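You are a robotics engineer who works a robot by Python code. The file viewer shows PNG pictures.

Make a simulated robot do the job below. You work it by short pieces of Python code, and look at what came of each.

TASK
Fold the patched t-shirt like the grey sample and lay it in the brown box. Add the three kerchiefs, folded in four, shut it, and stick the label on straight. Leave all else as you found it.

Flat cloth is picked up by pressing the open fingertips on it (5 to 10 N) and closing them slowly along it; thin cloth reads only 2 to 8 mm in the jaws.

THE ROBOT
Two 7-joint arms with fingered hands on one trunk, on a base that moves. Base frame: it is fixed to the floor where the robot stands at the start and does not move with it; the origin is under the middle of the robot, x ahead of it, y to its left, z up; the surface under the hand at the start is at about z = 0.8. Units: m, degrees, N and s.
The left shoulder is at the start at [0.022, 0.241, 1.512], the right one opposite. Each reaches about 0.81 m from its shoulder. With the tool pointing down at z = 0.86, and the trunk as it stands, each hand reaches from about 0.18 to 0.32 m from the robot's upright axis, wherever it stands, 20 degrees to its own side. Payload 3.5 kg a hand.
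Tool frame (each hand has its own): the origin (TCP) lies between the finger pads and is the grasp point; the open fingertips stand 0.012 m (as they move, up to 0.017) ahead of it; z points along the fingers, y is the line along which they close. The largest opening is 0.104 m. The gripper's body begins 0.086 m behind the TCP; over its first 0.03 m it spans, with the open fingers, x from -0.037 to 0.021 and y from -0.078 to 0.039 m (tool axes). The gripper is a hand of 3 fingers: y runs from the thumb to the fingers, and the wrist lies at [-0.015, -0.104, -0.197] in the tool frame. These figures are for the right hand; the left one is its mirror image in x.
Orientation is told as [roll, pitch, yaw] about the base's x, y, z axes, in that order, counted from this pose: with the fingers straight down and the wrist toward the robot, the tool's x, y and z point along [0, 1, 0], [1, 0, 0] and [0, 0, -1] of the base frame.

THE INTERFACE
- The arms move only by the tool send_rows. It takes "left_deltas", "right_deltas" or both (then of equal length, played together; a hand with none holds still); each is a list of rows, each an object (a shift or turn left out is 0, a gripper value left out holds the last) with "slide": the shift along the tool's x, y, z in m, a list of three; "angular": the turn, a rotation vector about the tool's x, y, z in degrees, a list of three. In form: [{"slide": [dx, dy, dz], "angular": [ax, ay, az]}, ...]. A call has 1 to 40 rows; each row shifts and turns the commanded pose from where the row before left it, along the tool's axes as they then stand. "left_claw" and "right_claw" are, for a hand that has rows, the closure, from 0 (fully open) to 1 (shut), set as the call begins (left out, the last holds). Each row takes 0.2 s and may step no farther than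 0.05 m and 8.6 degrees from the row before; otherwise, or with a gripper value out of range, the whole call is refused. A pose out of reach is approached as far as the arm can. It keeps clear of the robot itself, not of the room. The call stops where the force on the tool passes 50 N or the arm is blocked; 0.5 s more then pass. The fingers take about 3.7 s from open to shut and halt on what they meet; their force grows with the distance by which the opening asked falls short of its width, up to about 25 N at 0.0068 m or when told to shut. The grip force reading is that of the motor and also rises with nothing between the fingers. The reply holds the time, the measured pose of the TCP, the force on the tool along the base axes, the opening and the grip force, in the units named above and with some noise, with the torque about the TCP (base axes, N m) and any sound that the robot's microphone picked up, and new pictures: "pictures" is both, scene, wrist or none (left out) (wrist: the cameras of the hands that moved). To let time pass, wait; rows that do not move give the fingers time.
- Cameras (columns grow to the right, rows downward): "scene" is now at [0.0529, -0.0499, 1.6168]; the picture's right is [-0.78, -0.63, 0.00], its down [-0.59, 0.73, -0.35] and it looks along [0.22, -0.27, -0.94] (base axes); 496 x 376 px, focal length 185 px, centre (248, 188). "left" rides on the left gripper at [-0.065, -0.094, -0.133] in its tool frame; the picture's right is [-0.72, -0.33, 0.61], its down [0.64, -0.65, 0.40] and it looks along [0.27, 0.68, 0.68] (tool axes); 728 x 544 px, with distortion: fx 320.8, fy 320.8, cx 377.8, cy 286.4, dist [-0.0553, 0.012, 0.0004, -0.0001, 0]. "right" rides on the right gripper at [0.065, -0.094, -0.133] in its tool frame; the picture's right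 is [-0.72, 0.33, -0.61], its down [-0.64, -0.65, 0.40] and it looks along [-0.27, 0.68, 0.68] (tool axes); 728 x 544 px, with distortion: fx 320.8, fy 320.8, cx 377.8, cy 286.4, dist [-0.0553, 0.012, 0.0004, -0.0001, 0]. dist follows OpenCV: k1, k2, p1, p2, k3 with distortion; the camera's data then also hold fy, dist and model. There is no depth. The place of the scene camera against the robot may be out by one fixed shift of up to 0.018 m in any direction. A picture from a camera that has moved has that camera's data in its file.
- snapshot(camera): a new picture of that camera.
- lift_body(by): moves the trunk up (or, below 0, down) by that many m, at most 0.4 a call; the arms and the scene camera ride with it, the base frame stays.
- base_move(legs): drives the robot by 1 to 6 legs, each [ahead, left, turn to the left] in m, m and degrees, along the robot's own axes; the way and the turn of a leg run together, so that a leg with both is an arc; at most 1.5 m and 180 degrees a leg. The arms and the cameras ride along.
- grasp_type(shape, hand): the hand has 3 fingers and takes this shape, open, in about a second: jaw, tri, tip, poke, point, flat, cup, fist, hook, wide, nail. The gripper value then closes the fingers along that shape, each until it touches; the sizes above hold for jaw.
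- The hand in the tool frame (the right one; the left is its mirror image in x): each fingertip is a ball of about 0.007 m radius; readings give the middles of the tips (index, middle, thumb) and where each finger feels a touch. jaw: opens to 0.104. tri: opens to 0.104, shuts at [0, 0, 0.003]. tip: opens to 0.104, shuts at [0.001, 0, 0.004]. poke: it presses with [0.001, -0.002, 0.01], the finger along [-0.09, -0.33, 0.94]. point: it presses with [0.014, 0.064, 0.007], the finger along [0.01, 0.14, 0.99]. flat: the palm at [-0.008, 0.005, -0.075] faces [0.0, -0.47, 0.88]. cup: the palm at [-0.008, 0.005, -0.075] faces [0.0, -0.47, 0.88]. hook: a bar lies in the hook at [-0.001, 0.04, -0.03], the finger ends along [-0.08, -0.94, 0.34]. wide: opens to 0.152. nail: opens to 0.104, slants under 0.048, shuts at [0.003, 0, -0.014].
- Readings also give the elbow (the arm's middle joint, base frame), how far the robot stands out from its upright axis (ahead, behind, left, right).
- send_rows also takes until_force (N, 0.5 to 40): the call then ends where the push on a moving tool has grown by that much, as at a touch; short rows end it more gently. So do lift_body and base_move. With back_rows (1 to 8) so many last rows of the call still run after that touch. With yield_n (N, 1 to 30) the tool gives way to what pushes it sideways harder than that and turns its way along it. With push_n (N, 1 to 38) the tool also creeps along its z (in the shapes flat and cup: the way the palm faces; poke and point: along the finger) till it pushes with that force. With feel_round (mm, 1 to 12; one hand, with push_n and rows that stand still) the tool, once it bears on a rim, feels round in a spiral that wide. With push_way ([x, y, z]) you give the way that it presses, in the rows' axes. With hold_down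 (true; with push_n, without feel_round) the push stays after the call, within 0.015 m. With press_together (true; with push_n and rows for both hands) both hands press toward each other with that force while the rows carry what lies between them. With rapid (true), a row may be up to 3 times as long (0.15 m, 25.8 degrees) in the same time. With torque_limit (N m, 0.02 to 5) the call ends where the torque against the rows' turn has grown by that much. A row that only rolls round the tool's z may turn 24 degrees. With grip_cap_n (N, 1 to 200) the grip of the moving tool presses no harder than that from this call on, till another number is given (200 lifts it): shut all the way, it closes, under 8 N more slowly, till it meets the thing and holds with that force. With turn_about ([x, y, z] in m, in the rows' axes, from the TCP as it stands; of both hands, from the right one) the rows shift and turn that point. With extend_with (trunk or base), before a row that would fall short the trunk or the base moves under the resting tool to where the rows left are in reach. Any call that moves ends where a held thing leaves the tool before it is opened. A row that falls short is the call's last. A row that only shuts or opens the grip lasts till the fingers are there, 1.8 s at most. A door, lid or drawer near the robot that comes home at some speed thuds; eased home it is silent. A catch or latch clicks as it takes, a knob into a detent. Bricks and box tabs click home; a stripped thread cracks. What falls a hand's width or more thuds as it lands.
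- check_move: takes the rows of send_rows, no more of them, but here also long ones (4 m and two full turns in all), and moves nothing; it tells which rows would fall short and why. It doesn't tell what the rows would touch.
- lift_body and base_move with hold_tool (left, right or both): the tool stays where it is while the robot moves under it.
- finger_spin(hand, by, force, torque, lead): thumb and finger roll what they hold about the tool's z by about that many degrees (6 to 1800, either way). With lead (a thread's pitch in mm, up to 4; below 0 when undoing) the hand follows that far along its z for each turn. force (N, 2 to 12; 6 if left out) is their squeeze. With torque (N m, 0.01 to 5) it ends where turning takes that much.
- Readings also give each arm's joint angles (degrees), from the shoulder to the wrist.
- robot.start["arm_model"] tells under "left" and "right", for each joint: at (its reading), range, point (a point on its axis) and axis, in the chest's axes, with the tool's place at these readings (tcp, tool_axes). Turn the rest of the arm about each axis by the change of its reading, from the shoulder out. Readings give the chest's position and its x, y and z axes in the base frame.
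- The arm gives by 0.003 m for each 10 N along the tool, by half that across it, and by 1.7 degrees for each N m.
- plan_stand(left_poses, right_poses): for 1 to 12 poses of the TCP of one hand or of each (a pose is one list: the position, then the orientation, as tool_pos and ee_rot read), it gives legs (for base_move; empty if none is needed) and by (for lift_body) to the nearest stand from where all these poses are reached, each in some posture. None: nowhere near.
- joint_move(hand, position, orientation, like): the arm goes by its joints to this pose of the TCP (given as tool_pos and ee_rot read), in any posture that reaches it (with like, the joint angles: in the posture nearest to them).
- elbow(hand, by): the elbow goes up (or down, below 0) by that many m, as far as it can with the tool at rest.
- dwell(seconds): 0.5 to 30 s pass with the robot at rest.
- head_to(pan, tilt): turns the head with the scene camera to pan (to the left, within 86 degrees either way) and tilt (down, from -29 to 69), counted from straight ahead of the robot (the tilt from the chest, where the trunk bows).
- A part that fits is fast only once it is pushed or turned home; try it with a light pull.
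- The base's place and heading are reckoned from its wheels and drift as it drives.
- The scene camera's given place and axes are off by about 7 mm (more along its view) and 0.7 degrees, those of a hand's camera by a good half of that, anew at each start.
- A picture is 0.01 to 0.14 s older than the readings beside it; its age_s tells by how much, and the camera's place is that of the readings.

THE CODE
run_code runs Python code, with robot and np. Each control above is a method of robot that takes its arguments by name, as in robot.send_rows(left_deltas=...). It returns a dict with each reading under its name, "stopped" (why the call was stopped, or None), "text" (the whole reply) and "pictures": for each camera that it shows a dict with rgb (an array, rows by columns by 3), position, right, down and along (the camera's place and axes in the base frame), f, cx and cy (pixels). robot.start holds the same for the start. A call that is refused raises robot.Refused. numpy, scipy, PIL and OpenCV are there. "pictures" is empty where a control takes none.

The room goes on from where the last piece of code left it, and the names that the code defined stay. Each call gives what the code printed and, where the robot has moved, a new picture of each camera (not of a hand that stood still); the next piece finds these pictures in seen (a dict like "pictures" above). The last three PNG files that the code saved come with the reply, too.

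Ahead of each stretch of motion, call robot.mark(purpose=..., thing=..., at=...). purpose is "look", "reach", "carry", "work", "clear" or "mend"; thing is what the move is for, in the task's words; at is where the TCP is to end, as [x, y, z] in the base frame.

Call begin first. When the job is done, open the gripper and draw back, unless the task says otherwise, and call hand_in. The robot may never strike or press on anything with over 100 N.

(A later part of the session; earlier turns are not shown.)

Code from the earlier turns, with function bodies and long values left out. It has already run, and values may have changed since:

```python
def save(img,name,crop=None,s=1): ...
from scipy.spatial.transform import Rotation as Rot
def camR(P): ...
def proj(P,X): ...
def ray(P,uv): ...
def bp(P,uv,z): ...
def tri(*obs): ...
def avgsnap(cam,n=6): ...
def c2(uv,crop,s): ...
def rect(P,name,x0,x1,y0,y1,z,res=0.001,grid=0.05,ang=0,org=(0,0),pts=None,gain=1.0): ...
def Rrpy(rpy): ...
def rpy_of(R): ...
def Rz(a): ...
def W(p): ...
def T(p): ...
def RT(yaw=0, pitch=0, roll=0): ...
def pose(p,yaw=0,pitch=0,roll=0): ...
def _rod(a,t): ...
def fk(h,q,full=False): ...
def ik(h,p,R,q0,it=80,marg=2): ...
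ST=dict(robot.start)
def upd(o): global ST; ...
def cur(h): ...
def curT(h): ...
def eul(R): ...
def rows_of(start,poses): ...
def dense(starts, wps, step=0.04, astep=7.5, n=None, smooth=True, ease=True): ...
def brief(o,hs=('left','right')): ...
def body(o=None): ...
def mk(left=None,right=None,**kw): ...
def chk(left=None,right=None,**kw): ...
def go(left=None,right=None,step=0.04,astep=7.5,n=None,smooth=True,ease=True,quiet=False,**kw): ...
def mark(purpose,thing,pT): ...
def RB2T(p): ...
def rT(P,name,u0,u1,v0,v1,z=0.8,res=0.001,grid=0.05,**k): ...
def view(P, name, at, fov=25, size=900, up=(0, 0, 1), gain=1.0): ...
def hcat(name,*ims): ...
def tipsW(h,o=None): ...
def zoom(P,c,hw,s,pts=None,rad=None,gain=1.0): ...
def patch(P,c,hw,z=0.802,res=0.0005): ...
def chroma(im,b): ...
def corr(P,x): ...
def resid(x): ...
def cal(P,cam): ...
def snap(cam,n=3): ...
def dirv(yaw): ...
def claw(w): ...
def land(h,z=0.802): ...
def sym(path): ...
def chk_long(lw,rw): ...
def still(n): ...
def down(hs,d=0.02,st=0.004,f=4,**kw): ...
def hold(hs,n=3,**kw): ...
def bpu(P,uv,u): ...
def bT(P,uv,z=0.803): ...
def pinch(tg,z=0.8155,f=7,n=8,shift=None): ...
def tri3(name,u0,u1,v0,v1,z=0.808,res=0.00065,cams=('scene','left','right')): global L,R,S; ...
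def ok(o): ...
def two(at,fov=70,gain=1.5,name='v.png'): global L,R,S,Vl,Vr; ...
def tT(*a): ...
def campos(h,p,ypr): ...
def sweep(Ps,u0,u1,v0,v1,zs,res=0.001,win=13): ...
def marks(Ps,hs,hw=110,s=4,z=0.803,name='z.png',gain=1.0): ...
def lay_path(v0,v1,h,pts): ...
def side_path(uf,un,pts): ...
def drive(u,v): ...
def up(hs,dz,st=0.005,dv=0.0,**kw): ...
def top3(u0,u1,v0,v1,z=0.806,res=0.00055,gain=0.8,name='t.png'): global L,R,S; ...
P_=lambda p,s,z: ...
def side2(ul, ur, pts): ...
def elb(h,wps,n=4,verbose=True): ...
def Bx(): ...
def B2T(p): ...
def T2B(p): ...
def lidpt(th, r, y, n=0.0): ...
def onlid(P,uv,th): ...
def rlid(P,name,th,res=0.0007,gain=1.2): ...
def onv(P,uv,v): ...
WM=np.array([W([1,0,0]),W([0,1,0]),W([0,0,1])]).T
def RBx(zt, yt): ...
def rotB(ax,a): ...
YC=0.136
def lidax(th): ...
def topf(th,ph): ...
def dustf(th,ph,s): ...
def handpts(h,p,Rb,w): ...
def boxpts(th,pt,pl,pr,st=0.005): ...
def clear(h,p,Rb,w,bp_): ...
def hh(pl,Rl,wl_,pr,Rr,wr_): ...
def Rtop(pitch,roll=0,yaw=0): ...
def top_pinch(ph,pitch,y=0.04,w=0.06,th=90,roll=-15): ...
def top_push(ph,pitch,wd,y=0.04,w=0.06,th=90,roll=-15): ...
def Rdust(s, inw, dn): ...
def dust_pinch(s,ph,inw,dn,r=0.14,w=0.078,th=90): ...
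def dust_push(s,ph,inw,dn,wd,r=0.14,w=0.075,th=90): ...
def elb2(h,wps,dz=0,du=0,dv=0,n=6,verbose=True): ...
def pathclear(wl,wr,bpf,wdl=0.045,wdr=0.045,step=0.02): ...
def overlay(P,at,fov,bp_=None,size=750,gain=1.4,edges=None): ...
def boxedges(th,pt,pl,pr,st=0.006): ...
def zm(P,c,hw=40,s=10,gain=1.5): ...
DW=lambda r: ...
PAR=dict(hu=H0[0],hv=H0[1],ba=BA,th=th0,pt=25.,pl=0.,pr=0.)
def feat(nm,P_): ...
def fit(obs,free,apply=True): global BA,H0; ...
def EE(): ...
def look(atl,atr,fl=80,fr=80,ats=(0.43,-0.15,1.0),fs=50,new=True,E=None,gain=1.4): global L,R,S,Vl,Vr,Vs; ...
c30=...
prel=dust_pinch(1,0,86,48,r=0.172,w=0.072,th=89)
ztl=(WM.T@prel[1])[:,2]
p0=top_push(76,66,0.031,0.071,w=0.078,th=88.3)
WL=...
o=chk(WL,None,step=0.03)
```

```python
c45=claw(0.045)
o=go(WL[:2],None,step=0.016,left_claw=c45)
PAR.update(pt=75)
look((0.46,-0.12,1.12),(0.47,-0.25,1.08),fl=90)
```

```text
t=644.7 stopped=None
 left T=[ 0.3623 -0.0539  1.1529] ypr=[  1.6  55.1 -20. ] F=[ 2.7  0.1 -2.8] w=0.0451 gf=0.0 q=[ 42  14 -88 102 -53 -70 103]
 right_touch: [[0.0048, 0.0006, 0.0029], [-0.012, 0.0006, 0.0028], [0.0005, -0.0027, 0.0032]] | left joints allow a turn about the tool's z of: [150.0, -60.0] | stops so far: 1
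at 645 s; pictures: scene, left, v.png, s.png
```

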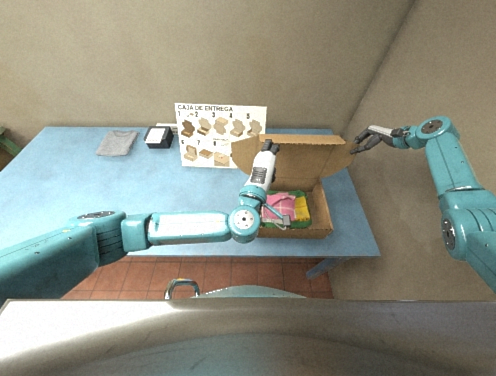

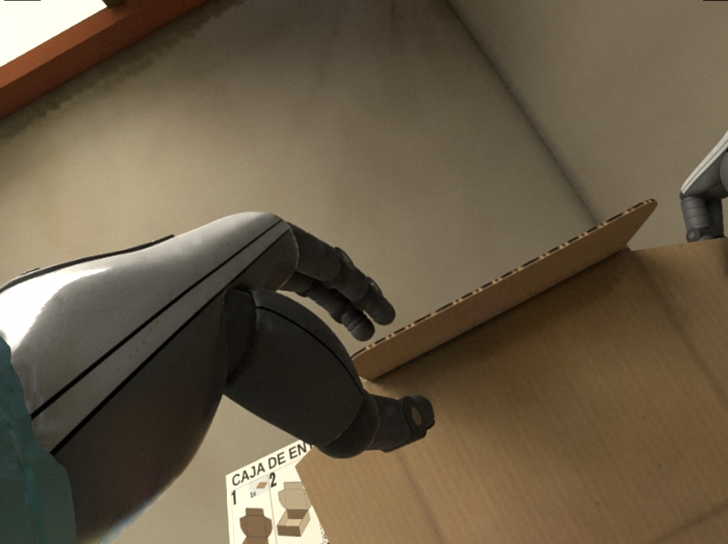

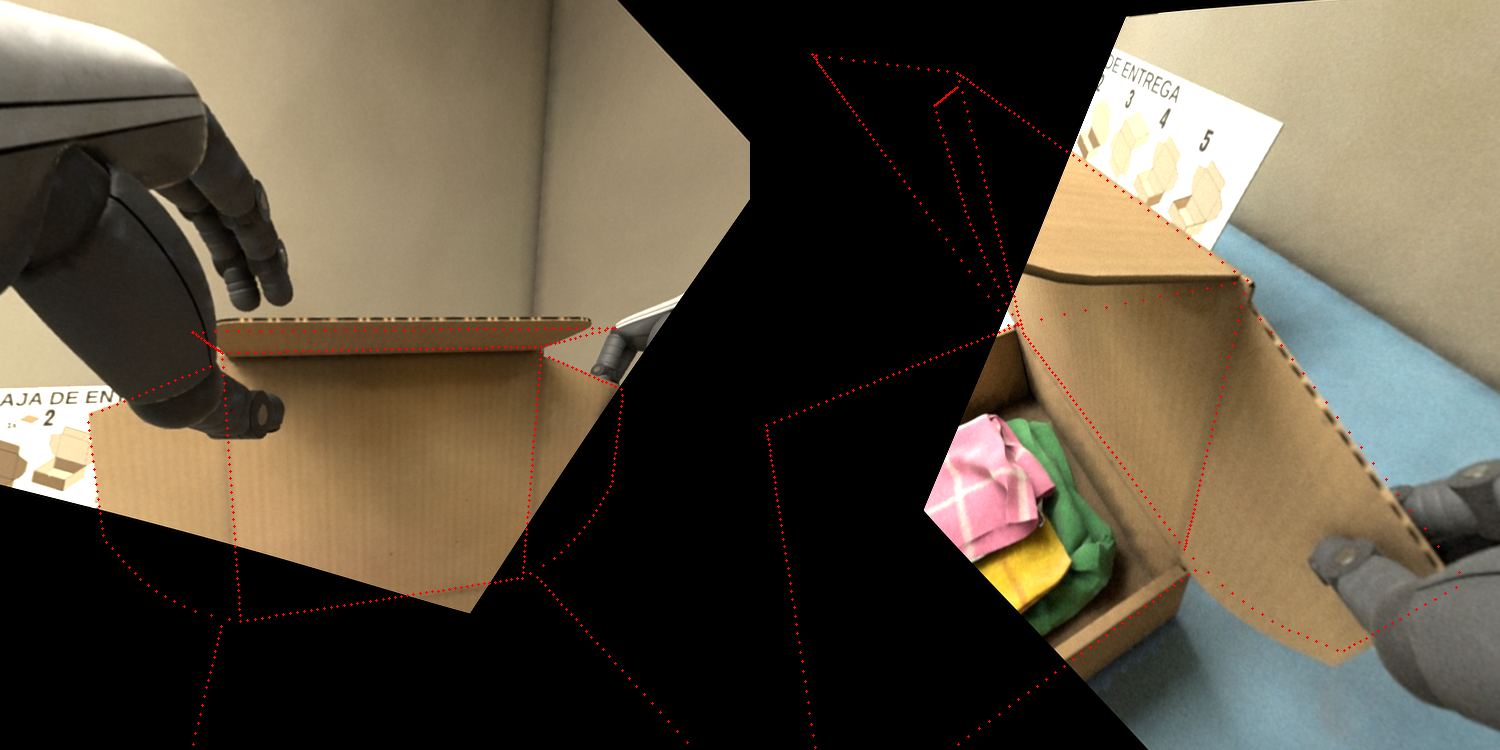

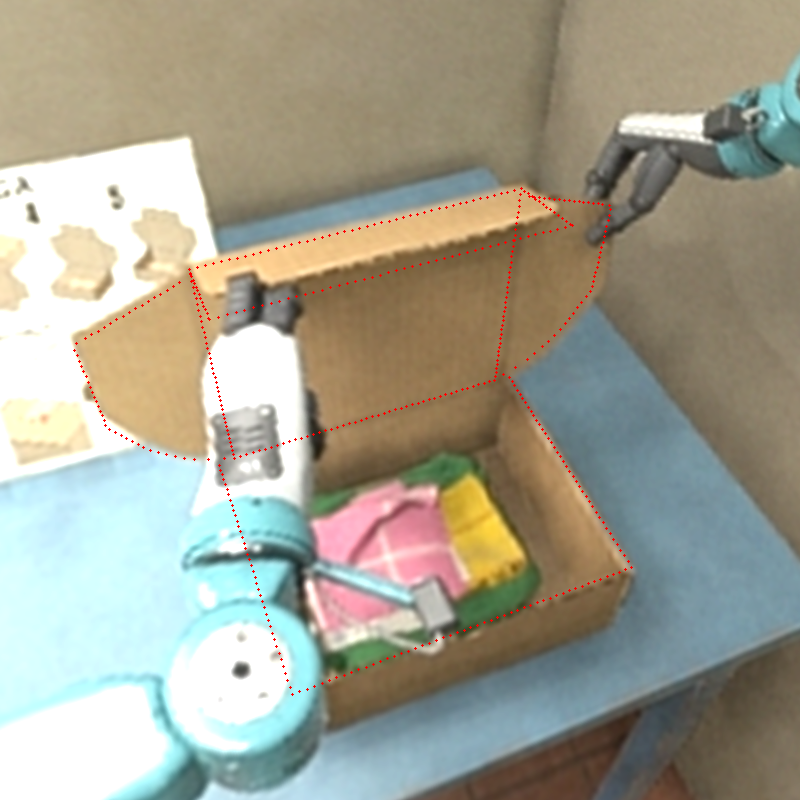

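```python
PAR.update(pt=69,th=89,ba=1.8); BA=1.8
def dp(s,th,ph,lead,dn,r=0.172,w=0.072):
    c,d,no,e=dustf(th,ph,s); _,d2,no2,_=dustf(th,ph+lead,s); a=np.radians(dn)
    return (B2T(c+e*r+d*w),RBx(-d2*np.cos(a)-e*np.sin(a),no2))
print(T2B(curT('right')),T2B(dp(-1,89,0,4,60)[0]),np.degrees(Rot.from_matrix(cur('right')[1].T@dp(-1,89,0,4,60)[1]).magnitude()))
prel=dp(1,89,0,4,60); ztl=(WM.T@prel[1])[:,2]
WLa=[((0.385,0.05,1.165),RT(5,28,-28)),(prel[0]-0.07*ztl+[-0.04,0.0,0.012],RT(5,6,-30)),(prel[0]-0.05*ztl+[-0.002,0,0],prel[1]),(prel[0]-0.025*ztl,prel[1]),prel]
pathclear(WLa,None,boxpts(89,69,0,0),wdl=0.04,wdr=0.003)
SEQ=[(87.5,6,16,60),(86.5,15,24,60),(85.5,30,24,59),(84,50,12,58),(82,72,-6,57),(78,96,-27,56),(65,96,-27,56),(52,94,-26,57),(39,92,-25,58)]
FL_=[dp(1,*q) for q in SEQ]; FR_=[dp(-1,*q) for q in SEQ]
for q,a,b in zip(SEQ,FL_,FR_):
    bp_=boxpts(q[0],69,q[1],q[1]); print(q,clear('left',*a,0.003,bp_),hh(*a,0.003,*b,0.003))
elb2('left',WLa+FL_); elb2('right',FR_)
def chkl(lw,rw):
    a={}
    for h,w in (('left',lw),('right',rw)):
        if w: a[h+'_deltas']=rows_of(cur(h),[(W(p),o_ if np.ndim(o_)==2 else RT(*o_)) for p,o_ in w])
    o=robot.check_move(**a); print('\n'.join(l for l in o['text'].split('\n') if 'fingertips at' not in l)); return o
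chkl(WLa+FL_,[(curT('right'),cur('right')[1])]*len(WLa)+FR_);
```

```text
[-0.0046 -0.2081  0.171 ] [-0.003 -0.208  0.172] 1.1026013334495723
15 rows {('left', 'top'): (0.025, 2, 1), ('left', 'dl'): (0.018, 2, 12), ('right', 'dr'): (-0.001, 2, 0)}
(87.5, 6, 16, 60) {'lid': (0.062, 0), 'top': (0.056, 9), 'dl': (-0.0, 2), 'dr': (0.325, 9), 'rim': (0.17, 2)} 0.32
(86.5, 15, 24, 60) {'lid': (0.061, 4), 'top': (0.043, 9), 'dl': (-0.001, 2), 'dr': (0.3, 9), 'rim': (0.168, 4)} 0.265
(85.5, 30, 24, 59) {'lid': (0.061, 4), 'top': (0.042, 9), 'dl': (-0.001, 2), 'dr': (0.279, 9), 'rim': (0.164, 2)} 0.216
(84, 50, 12, 58) {'lid': (0.061, 0), 'top': (0.037, 5), 'dl': (0.0, 2), 'dr': (0.263, 9), 'rim': (0.155, 2)} 0.169
(82, 72, -6, 57) {'lid': (0.058, 0), 'top': (0.042, 5), 'dl': (0.001, 0), 'dr': (0.243, 9), 'rim': (0.145, 2)} 0.115
(78, 96, -27, 56) {'lid': (0.055, 0), 'top': (0.029, 1), 'dl': (-0.002, 0), 'dr': (0.197, 9), 'rim': (0.136, 2)} 0.052
(65, 96, -27, 56) {'lid': (0.055, 0), 'top': (0.029, 1), 'dl': (-0.002, 0), 'dr': (0.197, 9), 'rim': (0.109, 2)} 0.052
(52, 94, -26, 57) {'lid': (0.055, 0), 'top': (0.029, 1), 'dl': (-0.002, 0), 'dr': (0.202, 9), 'rim': (0.075, 2)} 0.057
(39, 92, -25, 58) {'lid': (0.055, 0), 'top': (0.03, 6), 'dl': (-0.002, 0), 'dr': (0.206, 9), 'rim': (0.033, 5)} 0.062
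[0.385 0.05  1.165] elbow [0.108 0.403 1.255] wrist [0.206 0.141 1.263] q [ 50  35 -76 118  -8 -60  98] err 0.0
[0.444 0.099 1.147] elbow [0.136 0.416 1.312] wrist [0.314 0.2   1.298] q [ 64  38 -77  99  36 -47  83] err 0.0
[0.483 0.09  1.117] elbow [0.16  0.377 1.312] wrist [0.365 0.19  1.279] q [ 66  30 -79  81  47 -42  75] err 0.0
[0.487 0.077 1.096] elbow [0.163 0.362 1.301] wrist [0.369 0.178 1.257] q [ 65  27 -80  77  45 -40  75] err 0.0
[0.489 0.065 1.074] elbow [0.165 0.347 1.291] wrist [0.371 0.165 1.235] q [ 63  23 -80  73  42 -38  76] err 0.0
[0.477 0.064 1.074] elbow [0.151 0.337 1.261] wrist [0.329 0.124 1.231] q [ 56  22 -75  83  17 -56 103] err 0.0
[0.463 0.061 1.073] elbow [0.146 0.31  1.241] wrist [0.301 0.077 1.226] q [ 52  16 -73  85   5 -74 119] err 0.0
[0.443 0.054 1.071] elbow [0.14  0.275 1.225] wrist [0.277 0.031 1.219] q [ 49  10 -73  85  -3 -88 132] err 0.0002
[0.42  0.037 1.067] elbow [0.131 0.247 1.213] wrist [ 0.252 -0.006  1.21 ] q [ 46   4 -74  83  -9 -96 140] err 0.0001
[0.402 0.012 1.063] elbow [0.123 0.218 1.205] wrist [ 0.23  -0.04   1.197] q [  44   -1  -76   80  -14 -100  146] err 0.0001
[ 0.388 -0.018  1.055] elbow [0.111 0.184 1.201] wrist [ 0.209 -0.077  1.176] q [  42   -7  -79   73  -20 -101  153] err 0.0002
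[ 0.357 -0.019  1.028] elbow [0.083 0.181 1.179] wrist [ 0.155 -0.079  1.104] q [  36   -8  -88   68  -33 -100  168] err 0.0
[ 0.332 -0.017  0.993] elbow [-0.03   0.141  1.142] wrist [ 0.117 -0.071  1.034] q [  9 -16 -55  56 -86 -78 170] err 0.0098
[ 0.315 -0.015  0.954] elbow [-0.04   0.176  1.13 ] wrist [ 0.082 -0.025  0.979] q [  7  -8 -62  53 -85 -81 170] err 0.0814
[ 0.49  -0.351  1.074] elbow [ 0.069 -0.395  1.203] wrist [ 0.346 -0.42   1.231] q [ 26  33  -4  76  46 -54  25] err 0.0
[ 0.476 -0.349  1.073] elbow [ 0.041 -0.371  1.173] wrist [ 0.315 -0.376  1.226] q [ 18  27   0  89  22 -57  50] err 0.0
[ 0.455 -0.343  1.071] elbow [ 0.018 -0.33   1.147] wrist [ 0.288 -0.331  1.219] q [ 12  18   3  99   2 -62  66] err 0.0
[ 0.431 -0.328  1.067] elbow [-0.007 -0.296  1.131] wrist [ 0.262 -0.296  1.21 ] q [  7  11   4 105 -10 -64  75] err 0.0002
[ 0.412 -0.304  1.063] elbow [-0.032 -0.266  1.122] wrist [ 0.237 -0.263  1.197] q [  3   5   3 110 -19 -62  80] err 0.0001
[ 0.397 -0.275  1.055] elbow [-0.06  -0.232  1.119] wrist [ 0.214 -0.227  1.176] q [ -3  -1   1 111 -29 -55  88] err 0.0002
[ 0.365 -0.276  1.028] elbow [-0.118 -0.205  1.125] wrist [ 0.16  -0.229  1.104] q [-13  -7   6 107 -45 -28 104] err 0.0
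[ 0.34  -0.279  0.993] elbow [-0.117 -0.145  1.137] wrist [ 0.123 -0.234  1.025] q [-13 -21  23  93 -14  10  67] err 0.0
[ 0.324 -0.282  0.954] elbow [-0.092 -0.172  1.127] wrist [ 0.105 -0.239  0.939] q [ -8 -15  27  68 -10  40  69] err 0.0
left hand would fall short: row 13, 14 (row 13: the arm would meet the robot's body; short by 0.023 m and 6.0 degrees; the last pose is in reach with the trunk moved by -0.2 m; with extend_with the robot looks for a place from which the rows are in reach)
right hand would fall short: row 14 (row 14: joint 7 at its end (1 is at the shoulder); short by 0.044 m and 12.0 degrees; another posture of the arm reaches the last pose; with extend_with the robot looks for a place from which the rows are in reach)
at 645 s; pictures: scene
```

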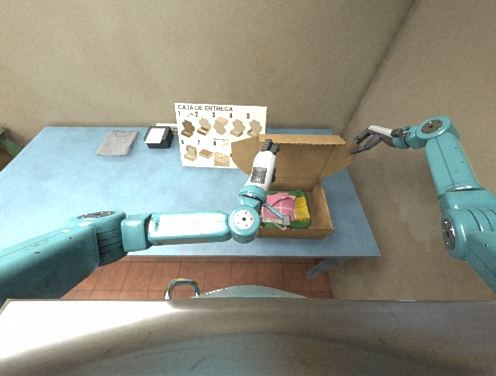

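```python
def pose2(p,Rb): return [float(x) for x in W(p)]+[float(x) for x in rpy_of(Rb)]
print(pose2(curT('right'),cur('right')[1]),ST['right_tool_pos'],ST['right_ee_rot'])
SEQ=[(87.5,6,16,60),(86.5,15,24,60),(85.5,30,22,60),(84,50,10,60),(82,72,-10,60),(78,96,-32,60),(65,96,-32,61),(55,95,-31,63),(45,93,-30,66)]
FL_=[dp(1,*q) for q in SEQ]; FR_=[dp(-1,*q) for q in SEQ]
for q,a,b in list(zip(SEQ,FL_,FR_))[4:]:
    bp_=boxpts(q[0],69,q[1],q[1]); print(q,clear('left',*a,0.003,bp_),hh(*a,0.003,*b,0.003))
o=robot.plan_stand(left_poses=[pose2(*a) for a in [prel]+FL_],right_poses=[pose2(*a) for a in [dp(-1,89,0,4,60)]+FR_]); print(o['text'])
chkl(WLa+FL_,[(curT('right'),cur('right')[1])]*len(WLa)+FR_);
def elb3(h,wps,dz=0,du=0,dv=0,hold=True):
    sh=W([du,dv,dz]); C=np.array(ST['chest position'])+sh; A=np.array(ST['chest axes']).T
    q=np.array(ST[h+'_joint angles'],float); p0,R0=cur(h); p0=p0+sh; n=6
    if hold: wps=[(curT(h),cur(h)[1])]+list(wps)
    for p,o_ in wps:
        p1=W(p); R1=o_ if np.ndim(o_)==2 else RT(*o_); rv=Rot.from_matrix(R1@R0.T).as_rotvec()
        for k in range(1,n+1): q,e=ik(h,A.T@(p0+(p1-p0)*k/n-C),A.T@Rot.from_rotvec(rv*k/n).as_matrix()@R0,q)
        pts=fk(h,q,True)[2]; print(np.round(p,3),'elbow',np.round(T(C+A@pts[3]),3),'wrist',np.round(T(C+A@pts[5]),3),'q',np.round(q).astype(int),'err',round(e,4)); p0,R0=p1,R1
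print('lower trunk'); elb3('left',WLa+FL_,-0.15,0.0,-0.0,hold=False); elb3('right',FR_,-0.15,0.0,0.0)
```

```text
[0.31680000000000014, -0.5227000000000002, 1.073, 30.100000000000005, 0.09999999999999377, -25.8] [0.3168, -0.5227, 1.073] [30.1, 0.1, -25.8]
(82, 72, -10, 60) {'lid': (0.057, 0), 'top': (0.039, 5), 'dl': (0.0, 0), 'dr': (0.243, 9), 'rim': (0.146, 2)} 0.116
(78, 96, -32, 60) {'lid': (0.054, 0), 'top': (0.023, 6), 'dl': (-0.003, 0), 'dr': (0.198, 9), 'rim': (0.137, 2)} 0.053
(65, 96, -32, 61) {'lid': (0.054, 0), 'top': (0.022, 6), 'dl': (-0.003, 0), 'dr': (0.197, 9), 'rim': (0.109, 2)} 0.051
(55, 95, -31, 63) {'lid': (0.055, 0), 'top': (0.019, 6), 'dl': (-0.003, 0), 'dr': (0.197, 9), 'rim': (0.084, 2)} 0.049
(45, 93, -30, 66) {'lid': (0.055, 0), 'top': (0.017, 6), 'dl': (-0.003, 0), 'dr': (0.198, 9), 'rim': (0.056, 2)} 0.048
legs: [[0.075, -0.075, 0.0]]
by: 0.0
left hand would fall short: row 14 (row 14: the arm would meet the robot's body; short by 0.027 m and 6.0 degrees; the last pose is in reach with the trunk moved by -0.1 m; with extend_with the robot looks for a place from which the rows are in reach)
lower trunk
[0.385 0.05  1.165] elbow [0.148 0.391 1.153] wrist [0.206 0.141 1.263] q [ 62  32 -60 127  16 -77  84] err 0.0
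[0.444 0.099 1.147] elbow [0.155 0.401 1.185] wrist [0.314 0.2   1.298] q [ 68  34 -54 103  49 -71  70] err 0.0
[0.483 0.09  1.117] elbow [0.173 0.37  1.184] wrist [0.365 0.19  1.279] q [ 69  27 -56  88  52 -68  65] err 0.0002
[0.487 0.077 1.096] elbow [0.174 0.36  1.174] wrist [0.369 0.178 1.257] q [ 68  25 -57  87  49 -66  65] err 0.0
[0.489 0.065 1.074] elbow [0.174 0.351 1.165] wrist [0.371 0.165 1.235] q [ 66  24 -58  85  47 -63  66] err 0.0
[0.477 0.064 1.074] elbow [0.172 0.341 1.15 ] wrist [0.329 0.124 1.231] q [ 63  22 -60  95  28 -76  91] err 0.0
[0.463 0.061 1.073] elbow [0.176 0.312 1.14 ] wrist [0.301 0.077 1.226] q [ 62  16 -62  98  16 -92 109] err 0.0
[0.443 0.054 1.071] elbow [0.178 0.28  1.132] wrist [0.278 0.035 1.222] q [  61   10  -64   98    8 -105  120] err 0.0002
[0.42  0.037 1.067] elbow [0.19  0.262 1.152] wrist [ 0.256 -0.003  1.214] q [  66    7  -73   97   12 -113  136] err 0.0002
[0.402 0.012 1.063] elbow [0.206 0.246 1.2  ] wrist [ 0.234 -0.033  1.204] q [  77    4  -88   97   25 -113  154] err 0.0
[ 0.388 -0.018  1.055] elbow [0.209 0.209 1.219] wrist [ 0.213 -0.068  1.185] q [  82   -3  -97   93   30 -113  166] err 0.0002
[ 0.357 -0.019  1.028] elbow [0.198 0.221 1.175] wrist [ 0.174 -0.052  1.12 ] q [  74   -1 -103   99   12 -113  170] err 0.0263
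[ 0.337 -0.018  1.002] elbow [0.089 0.202 1.029] wrist [ 0.128 -0.074  1.061] q [  36   -4  -81   94  -44 -112  142] err 0.0002
[ 0.322 -0.016  0.973] elbow [0.073 0.204 1.018] wrist [ 0.107 -0.073  1.003] q [  33   -3  -88   88  -52 -111  151] err 0.0002
[ 0.5   -0.351  1.073] elbow [ 0.135 -0.416  1.136] wrist [ 0.392 -0.459  1.236] q [ 50  39  -8  68  62 -78  10] err 0.0
[ 0.49  -0.351  1.074] elbow [ 0.098 -0.425  1.102] wrist [ 0.346 -0.42   1.231] q [ 37  40  -5  89  48 -73  37] err 0.0
[ 0.476 -0.349  1.073] elbow [ 0.08  -0.418  1.08 ] wrist [ 0.315 -0.376  1.226] q [ 31  38  -4 102  31 -78  60] err 0.0
[ 0.455 -0.343  1.071] elbow [ 0.071 -0.405  1.062] wrist [ 0.29  -0.335  1.222] q [ 27  35  -5 111  17 -86  74] err 0.0
[ 0.431 -0.328  1.067] elbow [ 0.062 -0.39   1.045] wrist [ 0.265 -0.298  1.214] q [ 24  32  -7 119   7 -93  84] err 0.0002
[ 0.412 -0.304  1.063] elbow [ 0.05  -0.38   1.032] wrist [ 0.241 -0.27   1.204] q [ 20  30  -9 125   1 -95  88] err 0.0001
[ 0.397 -0.275  1.055] elbow [ 0.035 -0.363  1.016] wrist [ 0.218 -0.236  1.185] q [ 16  27 -14 129  -8 -95  93] err 0.0002
[ 0.365 -0.276  1.028] elbow [-0.051 -0.374  1.002] wrist [ 0.163 -0.236  1.117] q [ -2  28 -14 134 -23 -76 106] err 0.0
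[ 0.345 -0.278  1.002] elbow [-0.106 -0.369  1.001] wrist [ 0.133 -0.236  1.061] q [-13  27 -14 131 -40 -61 119] err 0.0
[ 0.33  -0.281  0.973] elbow [-0.142 -0.352  1.001] wrist [ 0.113 -0.237  1.003] q [-21  23 -14 124 -60 -49 136] err 0.0
at 645 s; pictures: scene
```

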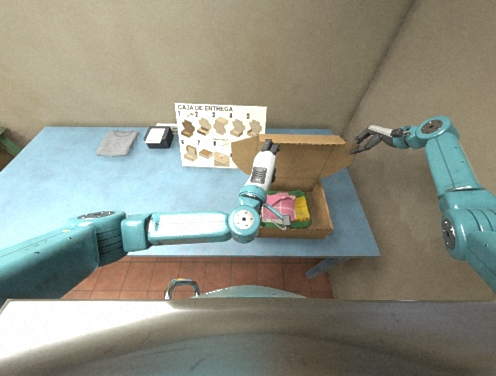

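```python
mark('reach',"brown box's left lid flap",prel[0])
o=go(WLa,None,step=0.024,left_claw=claw(0.034))
look((0.49,0.0,1.07),(0.47,-0.25,1.08),fl=80)
```

```text
t=647.6 stopped=None
 left T=[0.4882 0.0651 1.0743] ypr=[  5.9   1.  -30.1] F=[ 0.8 -0.4 -0.8] w=0.0356 gf=0.1 q=[ 63  24 -80  73  42 -38  76]
 right_touch: [[0.0063, 0.0002, 0.0025], [-0.0119, 0.0005, 0.0022], [0.0, -0.0022, 0.0021]] | left joints allow a turn about the tool's z of: [20.0, -80.0] | stops so far: 1
at 648 s; pictures: scene, left, v.png, s.png
```

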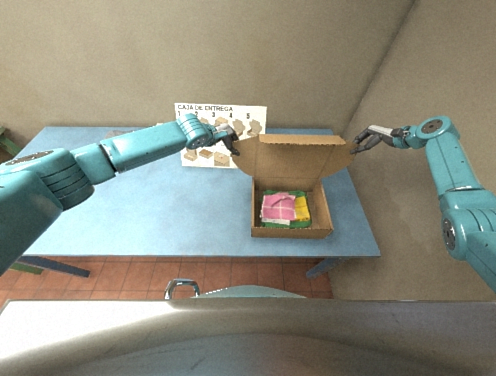

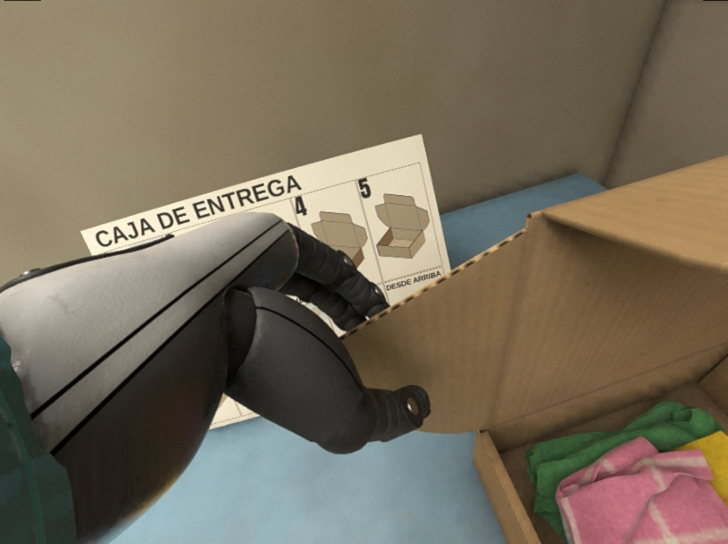

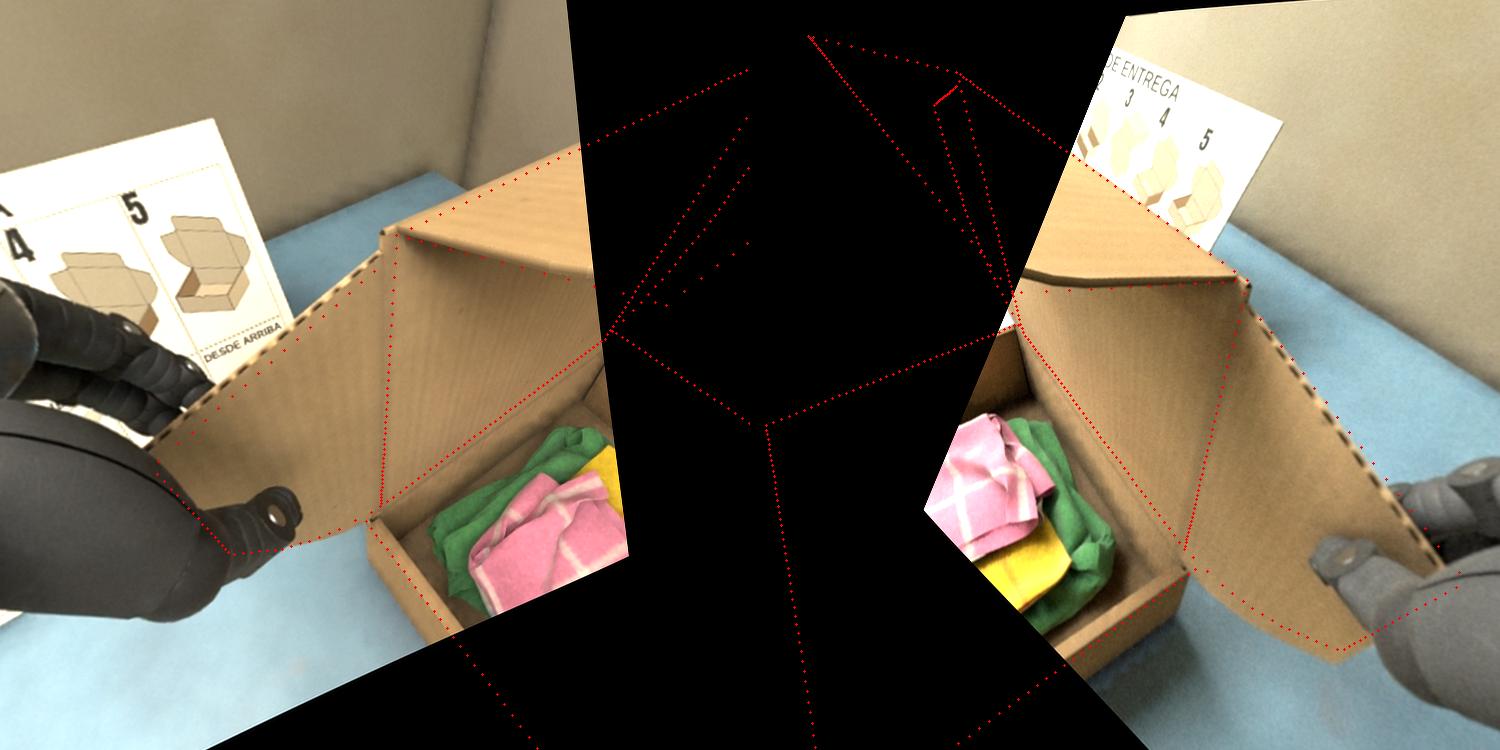

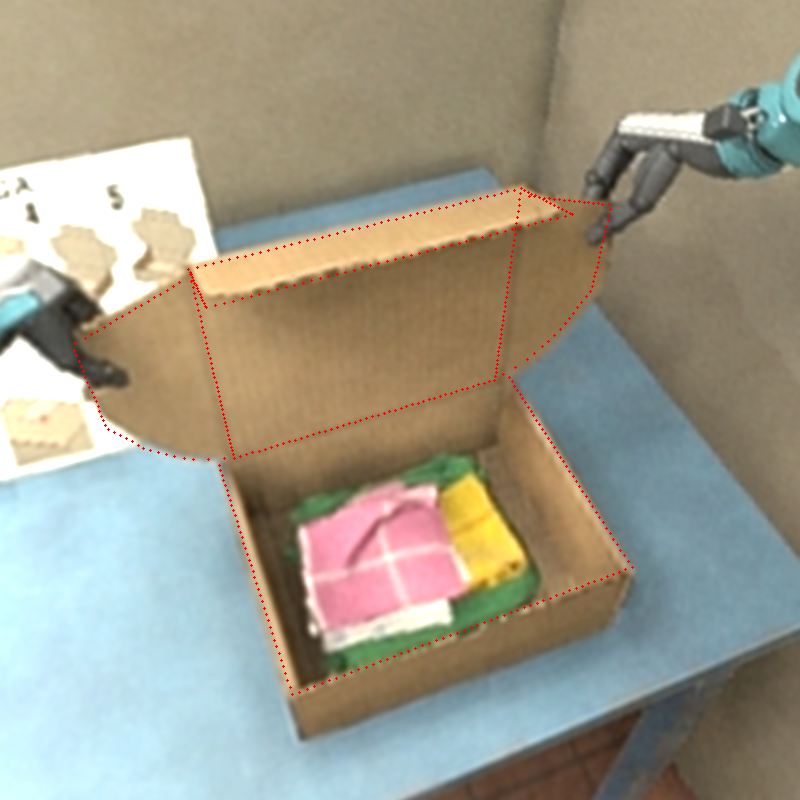

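```python
H0=np.array([0.498,-0.142,0.902]); PAR.update(hu=0.498,hv=-0.142)
o=hold(['left'],6,left_claw=1)
yl_=T2B(curT('left'));yr_=T2B(curT('right')); print(yl_,yr_)
wL=yl_[1]-YC; wR=-yr_[1]-YC
mark('work',"brown box's side lid flaps",B2T([-0.165,0,0.085]))
SEQ=[(88,4,16,60),(87,12,25,60),(86,22,26,60),(85,36,20,60)]
FL_=[dp(1,*q,w=wL) for q in SEQ]; FR_=[dp(-1,*q,w=wR,r=0.171) for q in SEQ]
o=go(FL_,FR_,step=0.006,astep=4.5,left_claw=1,right_claw=1,until_force=24)
PAR.update(th=85,pl=36,pr=36)
look((0.46,0.0,1.03),(0.46,-0.28,1.03),fl=80)
```

```text
t=650.5 stopped=None
 left T=[0.4882 0.0647 1.0742] ypr=[  5.9   1.  -30.1] F=[ 1.3 -1.6 -1.1] w=0.0006 gf=24.6 q=[ 63  24 -80  73  42 -38  76]
 left_mean force: [0.91, -0.78, -0.95] | left_touch: [[-0.0059, 0.0004, 0.0042], [0.0112, 0.0031, 0.0008], [0.0002, -0.0011, 0.0013]] | right_mean force: [0.82, 0.56, 1.96] | right_touch: [[0.0054, 0.0, 0.003], [-0.0119, 0.0004, 0.0019], [0.0002, -0.0022, 0.0015]] | left joints allow a turn about the tool's z of: [20.0, -80.0] | stops so far: 1
[-0.0033  0.2069  0.1722] [-0.0043 -0.209   0.171 ]
t=654.2 stopped=None
 left T=[0.4353 0.0527 1.071 ] ypr=[ 58.1   2.9 -34.3] F=[1.6 5.1 1. ] w=0.0008 gf=25.2 q=[ 48   8 -73  85  -4 -91 133]
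 right T=[ 0.4458 -0.341   1.0695] ypr=[-54.4   3.2  34.3] F=[ 0.1 -2.4  2.6] w=0.0000 gf=24.9 q=[ 11  16   4 101  -2 -63  68]
 left_touch: [[-0.0027, 0.001, 0.0031], [0.0115, 0.008, 0.0024], [0.001, -0.001, 0.0028]] | right_touch: [[0.0056, -0.0008, 0.0012], [-0.0109, 0.005, 0.004], [0.0004, -0.0019, 0.0024]] | left joints allow a turn about the tool's z of: [360.0, -100.0] | right joints allow a turn about the tool's z of: [160.0, -60.0] | stops so far: 1
at 654 s; pictures: scene, right, left, v.png, s.png
```

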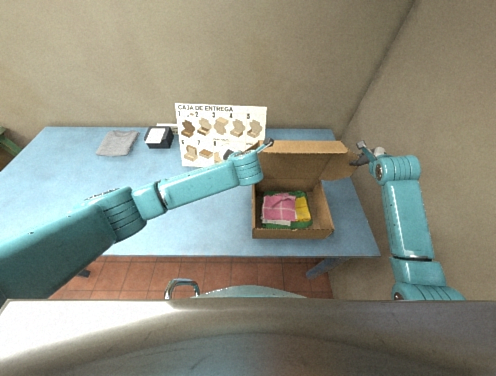

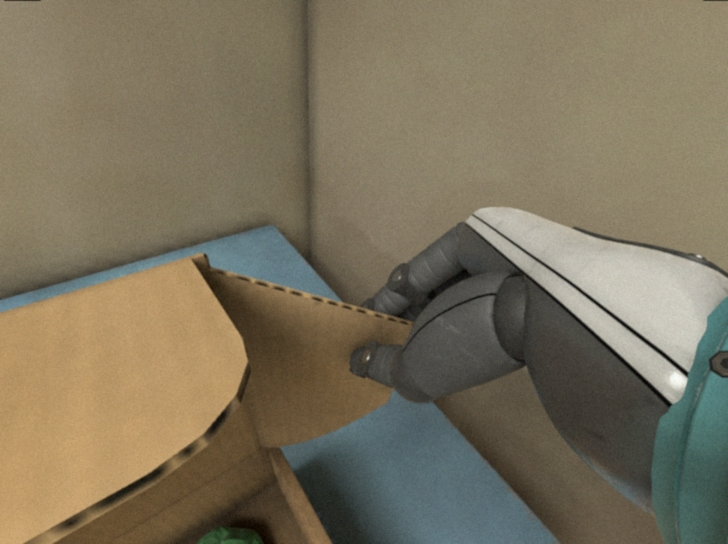

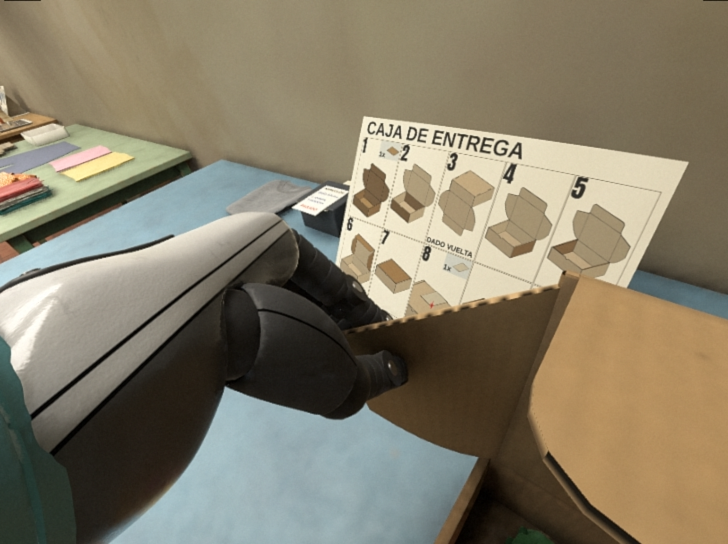

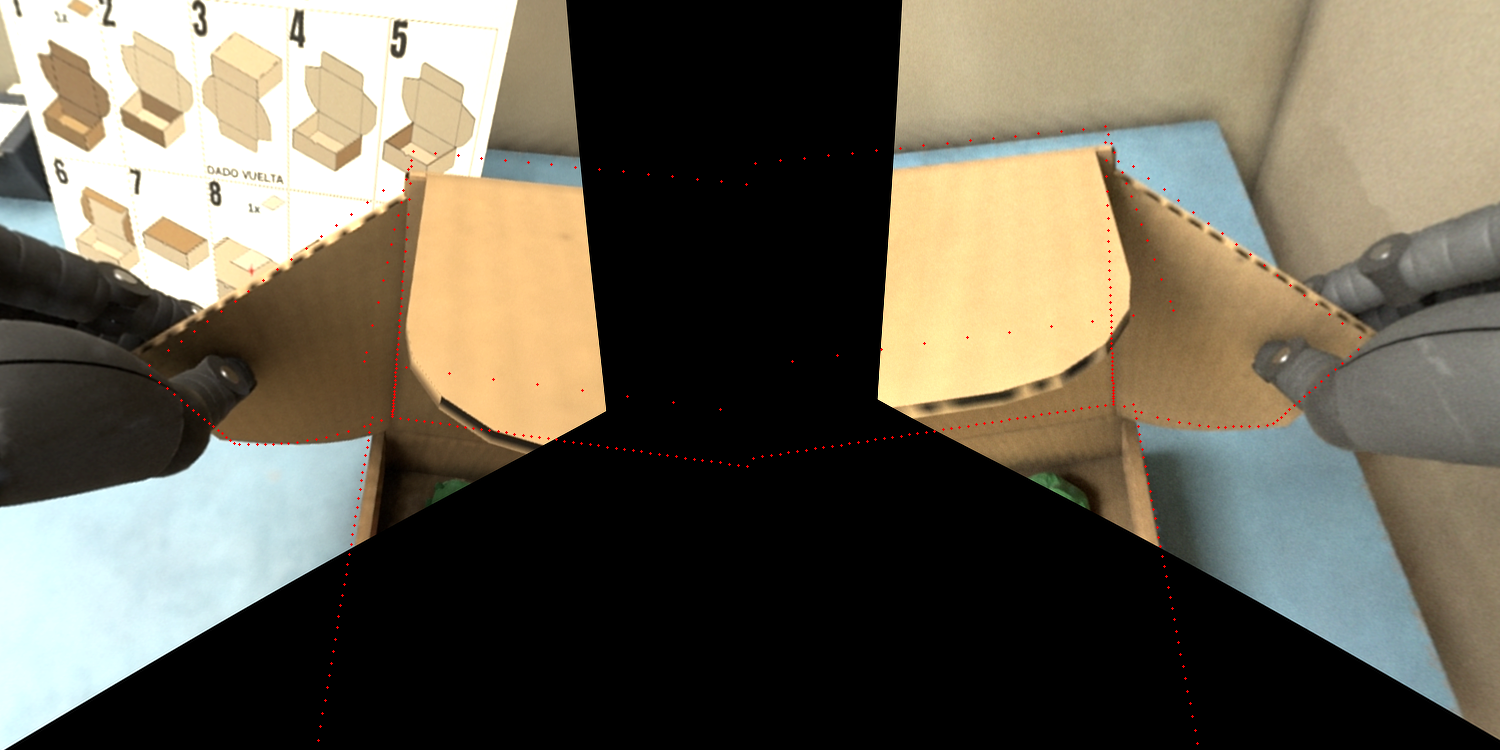

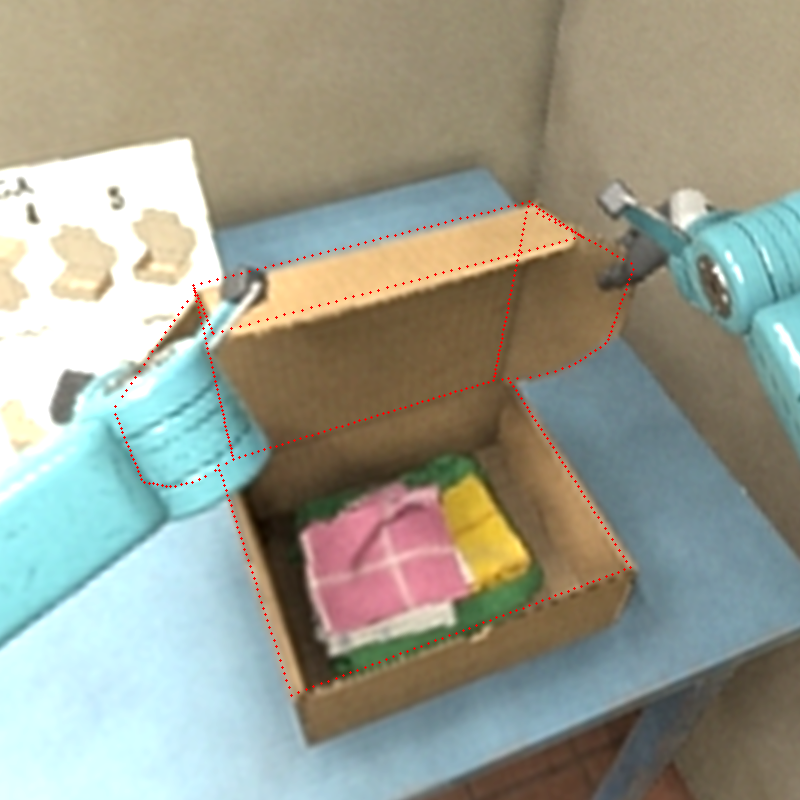

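```python
H0=np.array([0.4972,-0.1425,0.902]); PAR.update(hu=H0[0],hv=H0[1])
SEQ=[(84,50,10,60),(82.5,65,-3,60),(81,80,-17,60),(78,96,-32,60)]
FL_=[dp(1,*q,w=wL) for q in SEQ]; FR_=[dp(-1,*q,w=wR,r=0.171) for q in SEQ]
o=go(FL_,FR_,step=0.008,astep=4.5,left_claw=1,right_claw=1)
PAR.update(th=78,pl=96,pr=96)
look((0.44,-0.03,0.98),(0.44,-0.26,0.98),fl=70,fr=70)
```

```text
t=657.1 stopped=None
 left T=[ 0.3874 -0.016   1.0568] ypr=[ 67.1   5.6 -40.8] F=[-1.8  7.4  3.5] w=0.0000 gf=25.6 q=[  46   -5  -82   75  -13 -102  150]
 right T=[ 0.394  -0.2767  1.0556] ypr=[-63.6   5.4  40.6] F=[ 0.8 -7.1  3.7] w=0.0000 gf=24.9 q=[ -1  13  -8 112 -24 -64  94]
 left_touch: [[-0.0067, 0.0059, 0.0067], [0.0076, -0.0015, 0.0043], [-0.0027, -0.0022, 0.0008]] | right_touch: [[0.0071, 0.0036, 0.0054], [-0.0064, -0.0031, 0.0065], [0.0049, -0.0029, 0.0]] | left joints allow a turn about the tool's z of: [360.0, -50.0] | right joints allow a turn about the tool's z of: [60.0, -340.0] | stops so far: 1
at 657 s; pictures: scene, right, left, v.png, s.png
```

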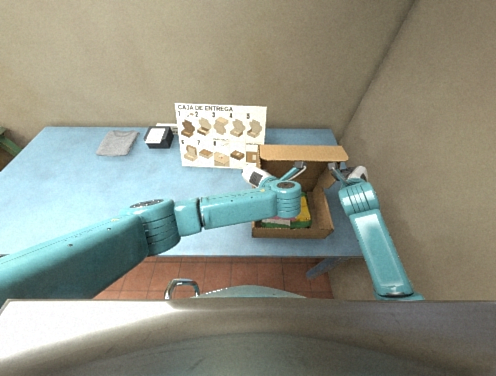

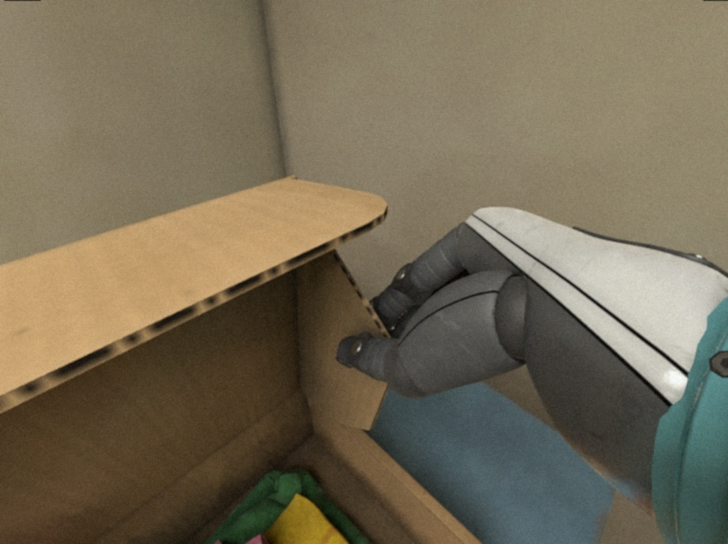

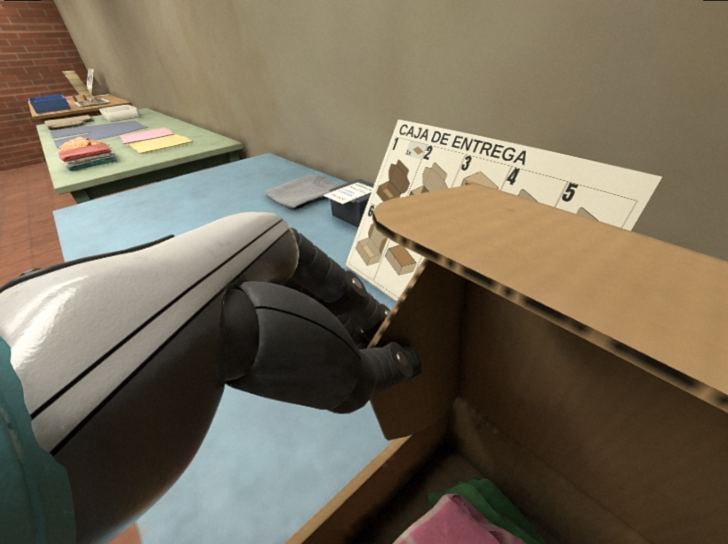

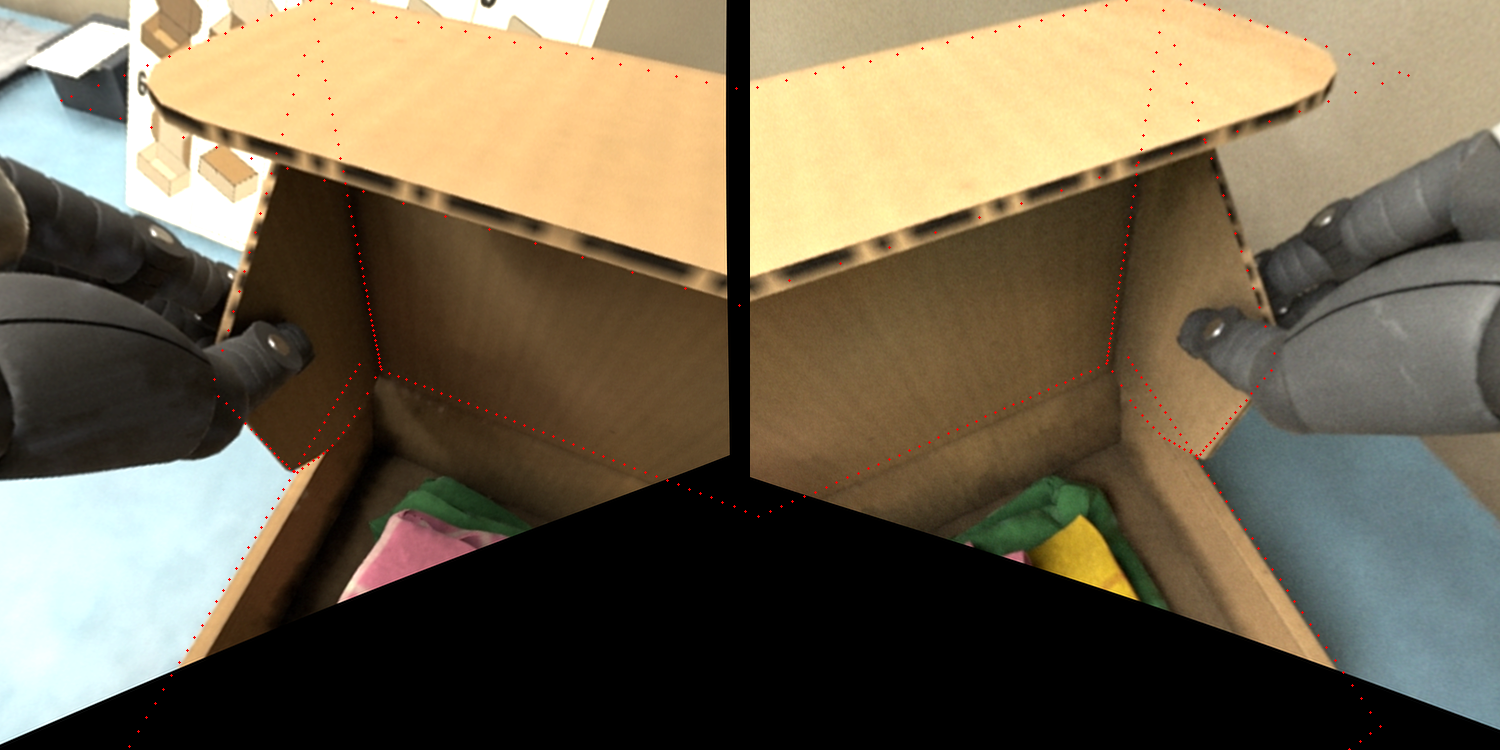

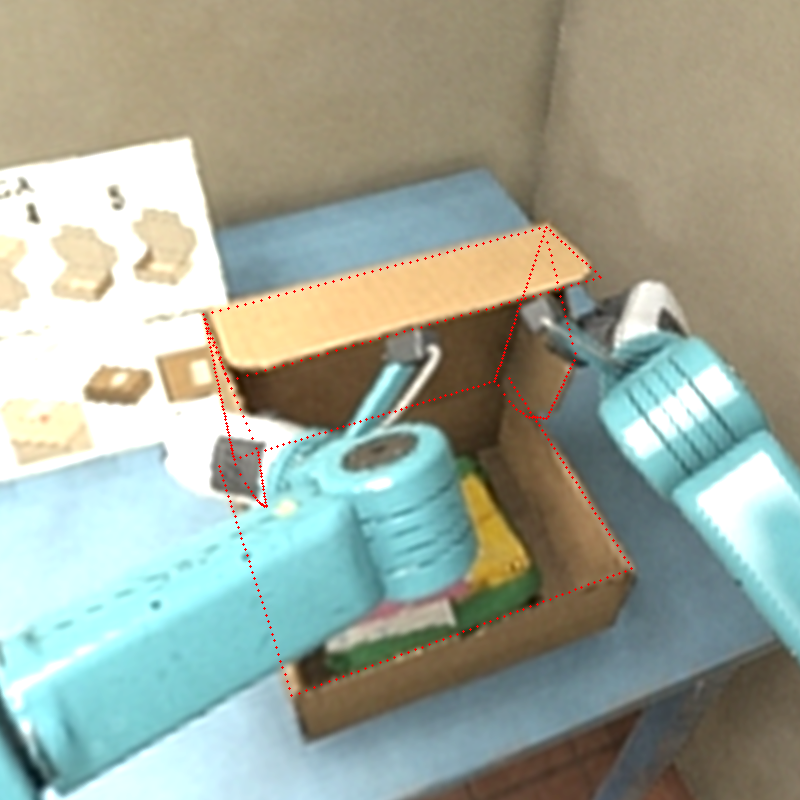

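```python
SEQ=[(71,97,-31,60),(64,97,-30,60.5),(57,96,-29,62),(50,94,-28,64)]
FL_=[dp(1,*q,w=wL,r=0.173) for q in SEQ]; FR_=[dp(-1,*q,w=wR,r=0.172) for q in SEQ]
o=chk(FL_,FR_,step=0.008)
if not ok(o):
    SEQ=[(71,97,-31,60),(64,97,-31,61),(58,96,-31,63),(52,94,-31,66)]
    FL_=[dp(1,*q,w=wL,r=0.173) for q in SEQ]; FR_=[dp(-1,*q,w=wR,r=0.172) for q in SEQ]
    o=chk(FL_,FR_,step=0.008)
if ok(o):
    o=go(FL_,FR_,step=0.006,astep=4,left_claw=1,right_claw=1,until_force=14)
    PAR.update(th=SEQ[-1][0],pl=94,pr=94)
    look((0.40,-0.03,0.94),(0.40,-0.26,0.94),fl=70,fr=70,gain=2)
```

```text
12 rows: left hand would fall short: row 10, 11, 12 (row 10: the arm would meet the robot's body; short by 0.007 m and 2.0 degrees; the last pose is in reach with the trunk moved by -0.05 m; with extend_with the robot looks for a place from which the rows are in reach)
left fingertips at the last pose, as now bent (base frame): [[0.303, -0.149, 0.991], [0.291, -0.143, 0.978], [0.292, -0.158, 0.988]]
right fingertips at the last pose, as now bent (base frame): [[0.203, -0.393, 0.989], [0.193, -0.389, 0.975], [0.202, -0.38, 0.989]]
11 rows: every row is in reach
left fingertips at the last pose, as now bent (base frame): [[0.307, -0.15, 0.996], [0.294, -0.144, 0.984], [0.295, -0.16, 0.993]]
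right fingertips at the last pose, as now bent (base frame): [[0.206, -0.394, 0.995], [0.195, -0.391, 0.981], [0.205, -0.381, 0.994]]
t=661.2 stopped=None
 left T=[ 0.3311 -0.0155  0.9942] ypr=[ 70.3  15.9 -59.2] F=[1.  7.1 0.1] w=0.0003 gf=25.0 q=[ 29  -9 -90  60 -43 -98 169]
 right T=[ 0.338  -0.279   0.9926] ypr=[-66.5  15.6  59.5] F=[-1.1 -7.5  2.3] w=0.0000 gf=24.6 q=[-17  13 -11  99 -75 -36 150]
 left_touch: [[-0.007, 0.0045, 0.0055], [0.0067, -0.0022, 0.006], [0.0, -0.0031, 0.0018]] | right_touch: [[0.0078, 0.0047, 0.0053], [-0.0067, -0.0038, 0.0081], [0.0009, -0.0031, 0.0008]] | left joints allow a turn about the tool's z of: [360.0, 0.0] | right joints allow a turn about the tool's z of: [80.0, -300.0] | stops so far: 1
at 661 s; pictures: scene, right, left, v.png, s.png
```

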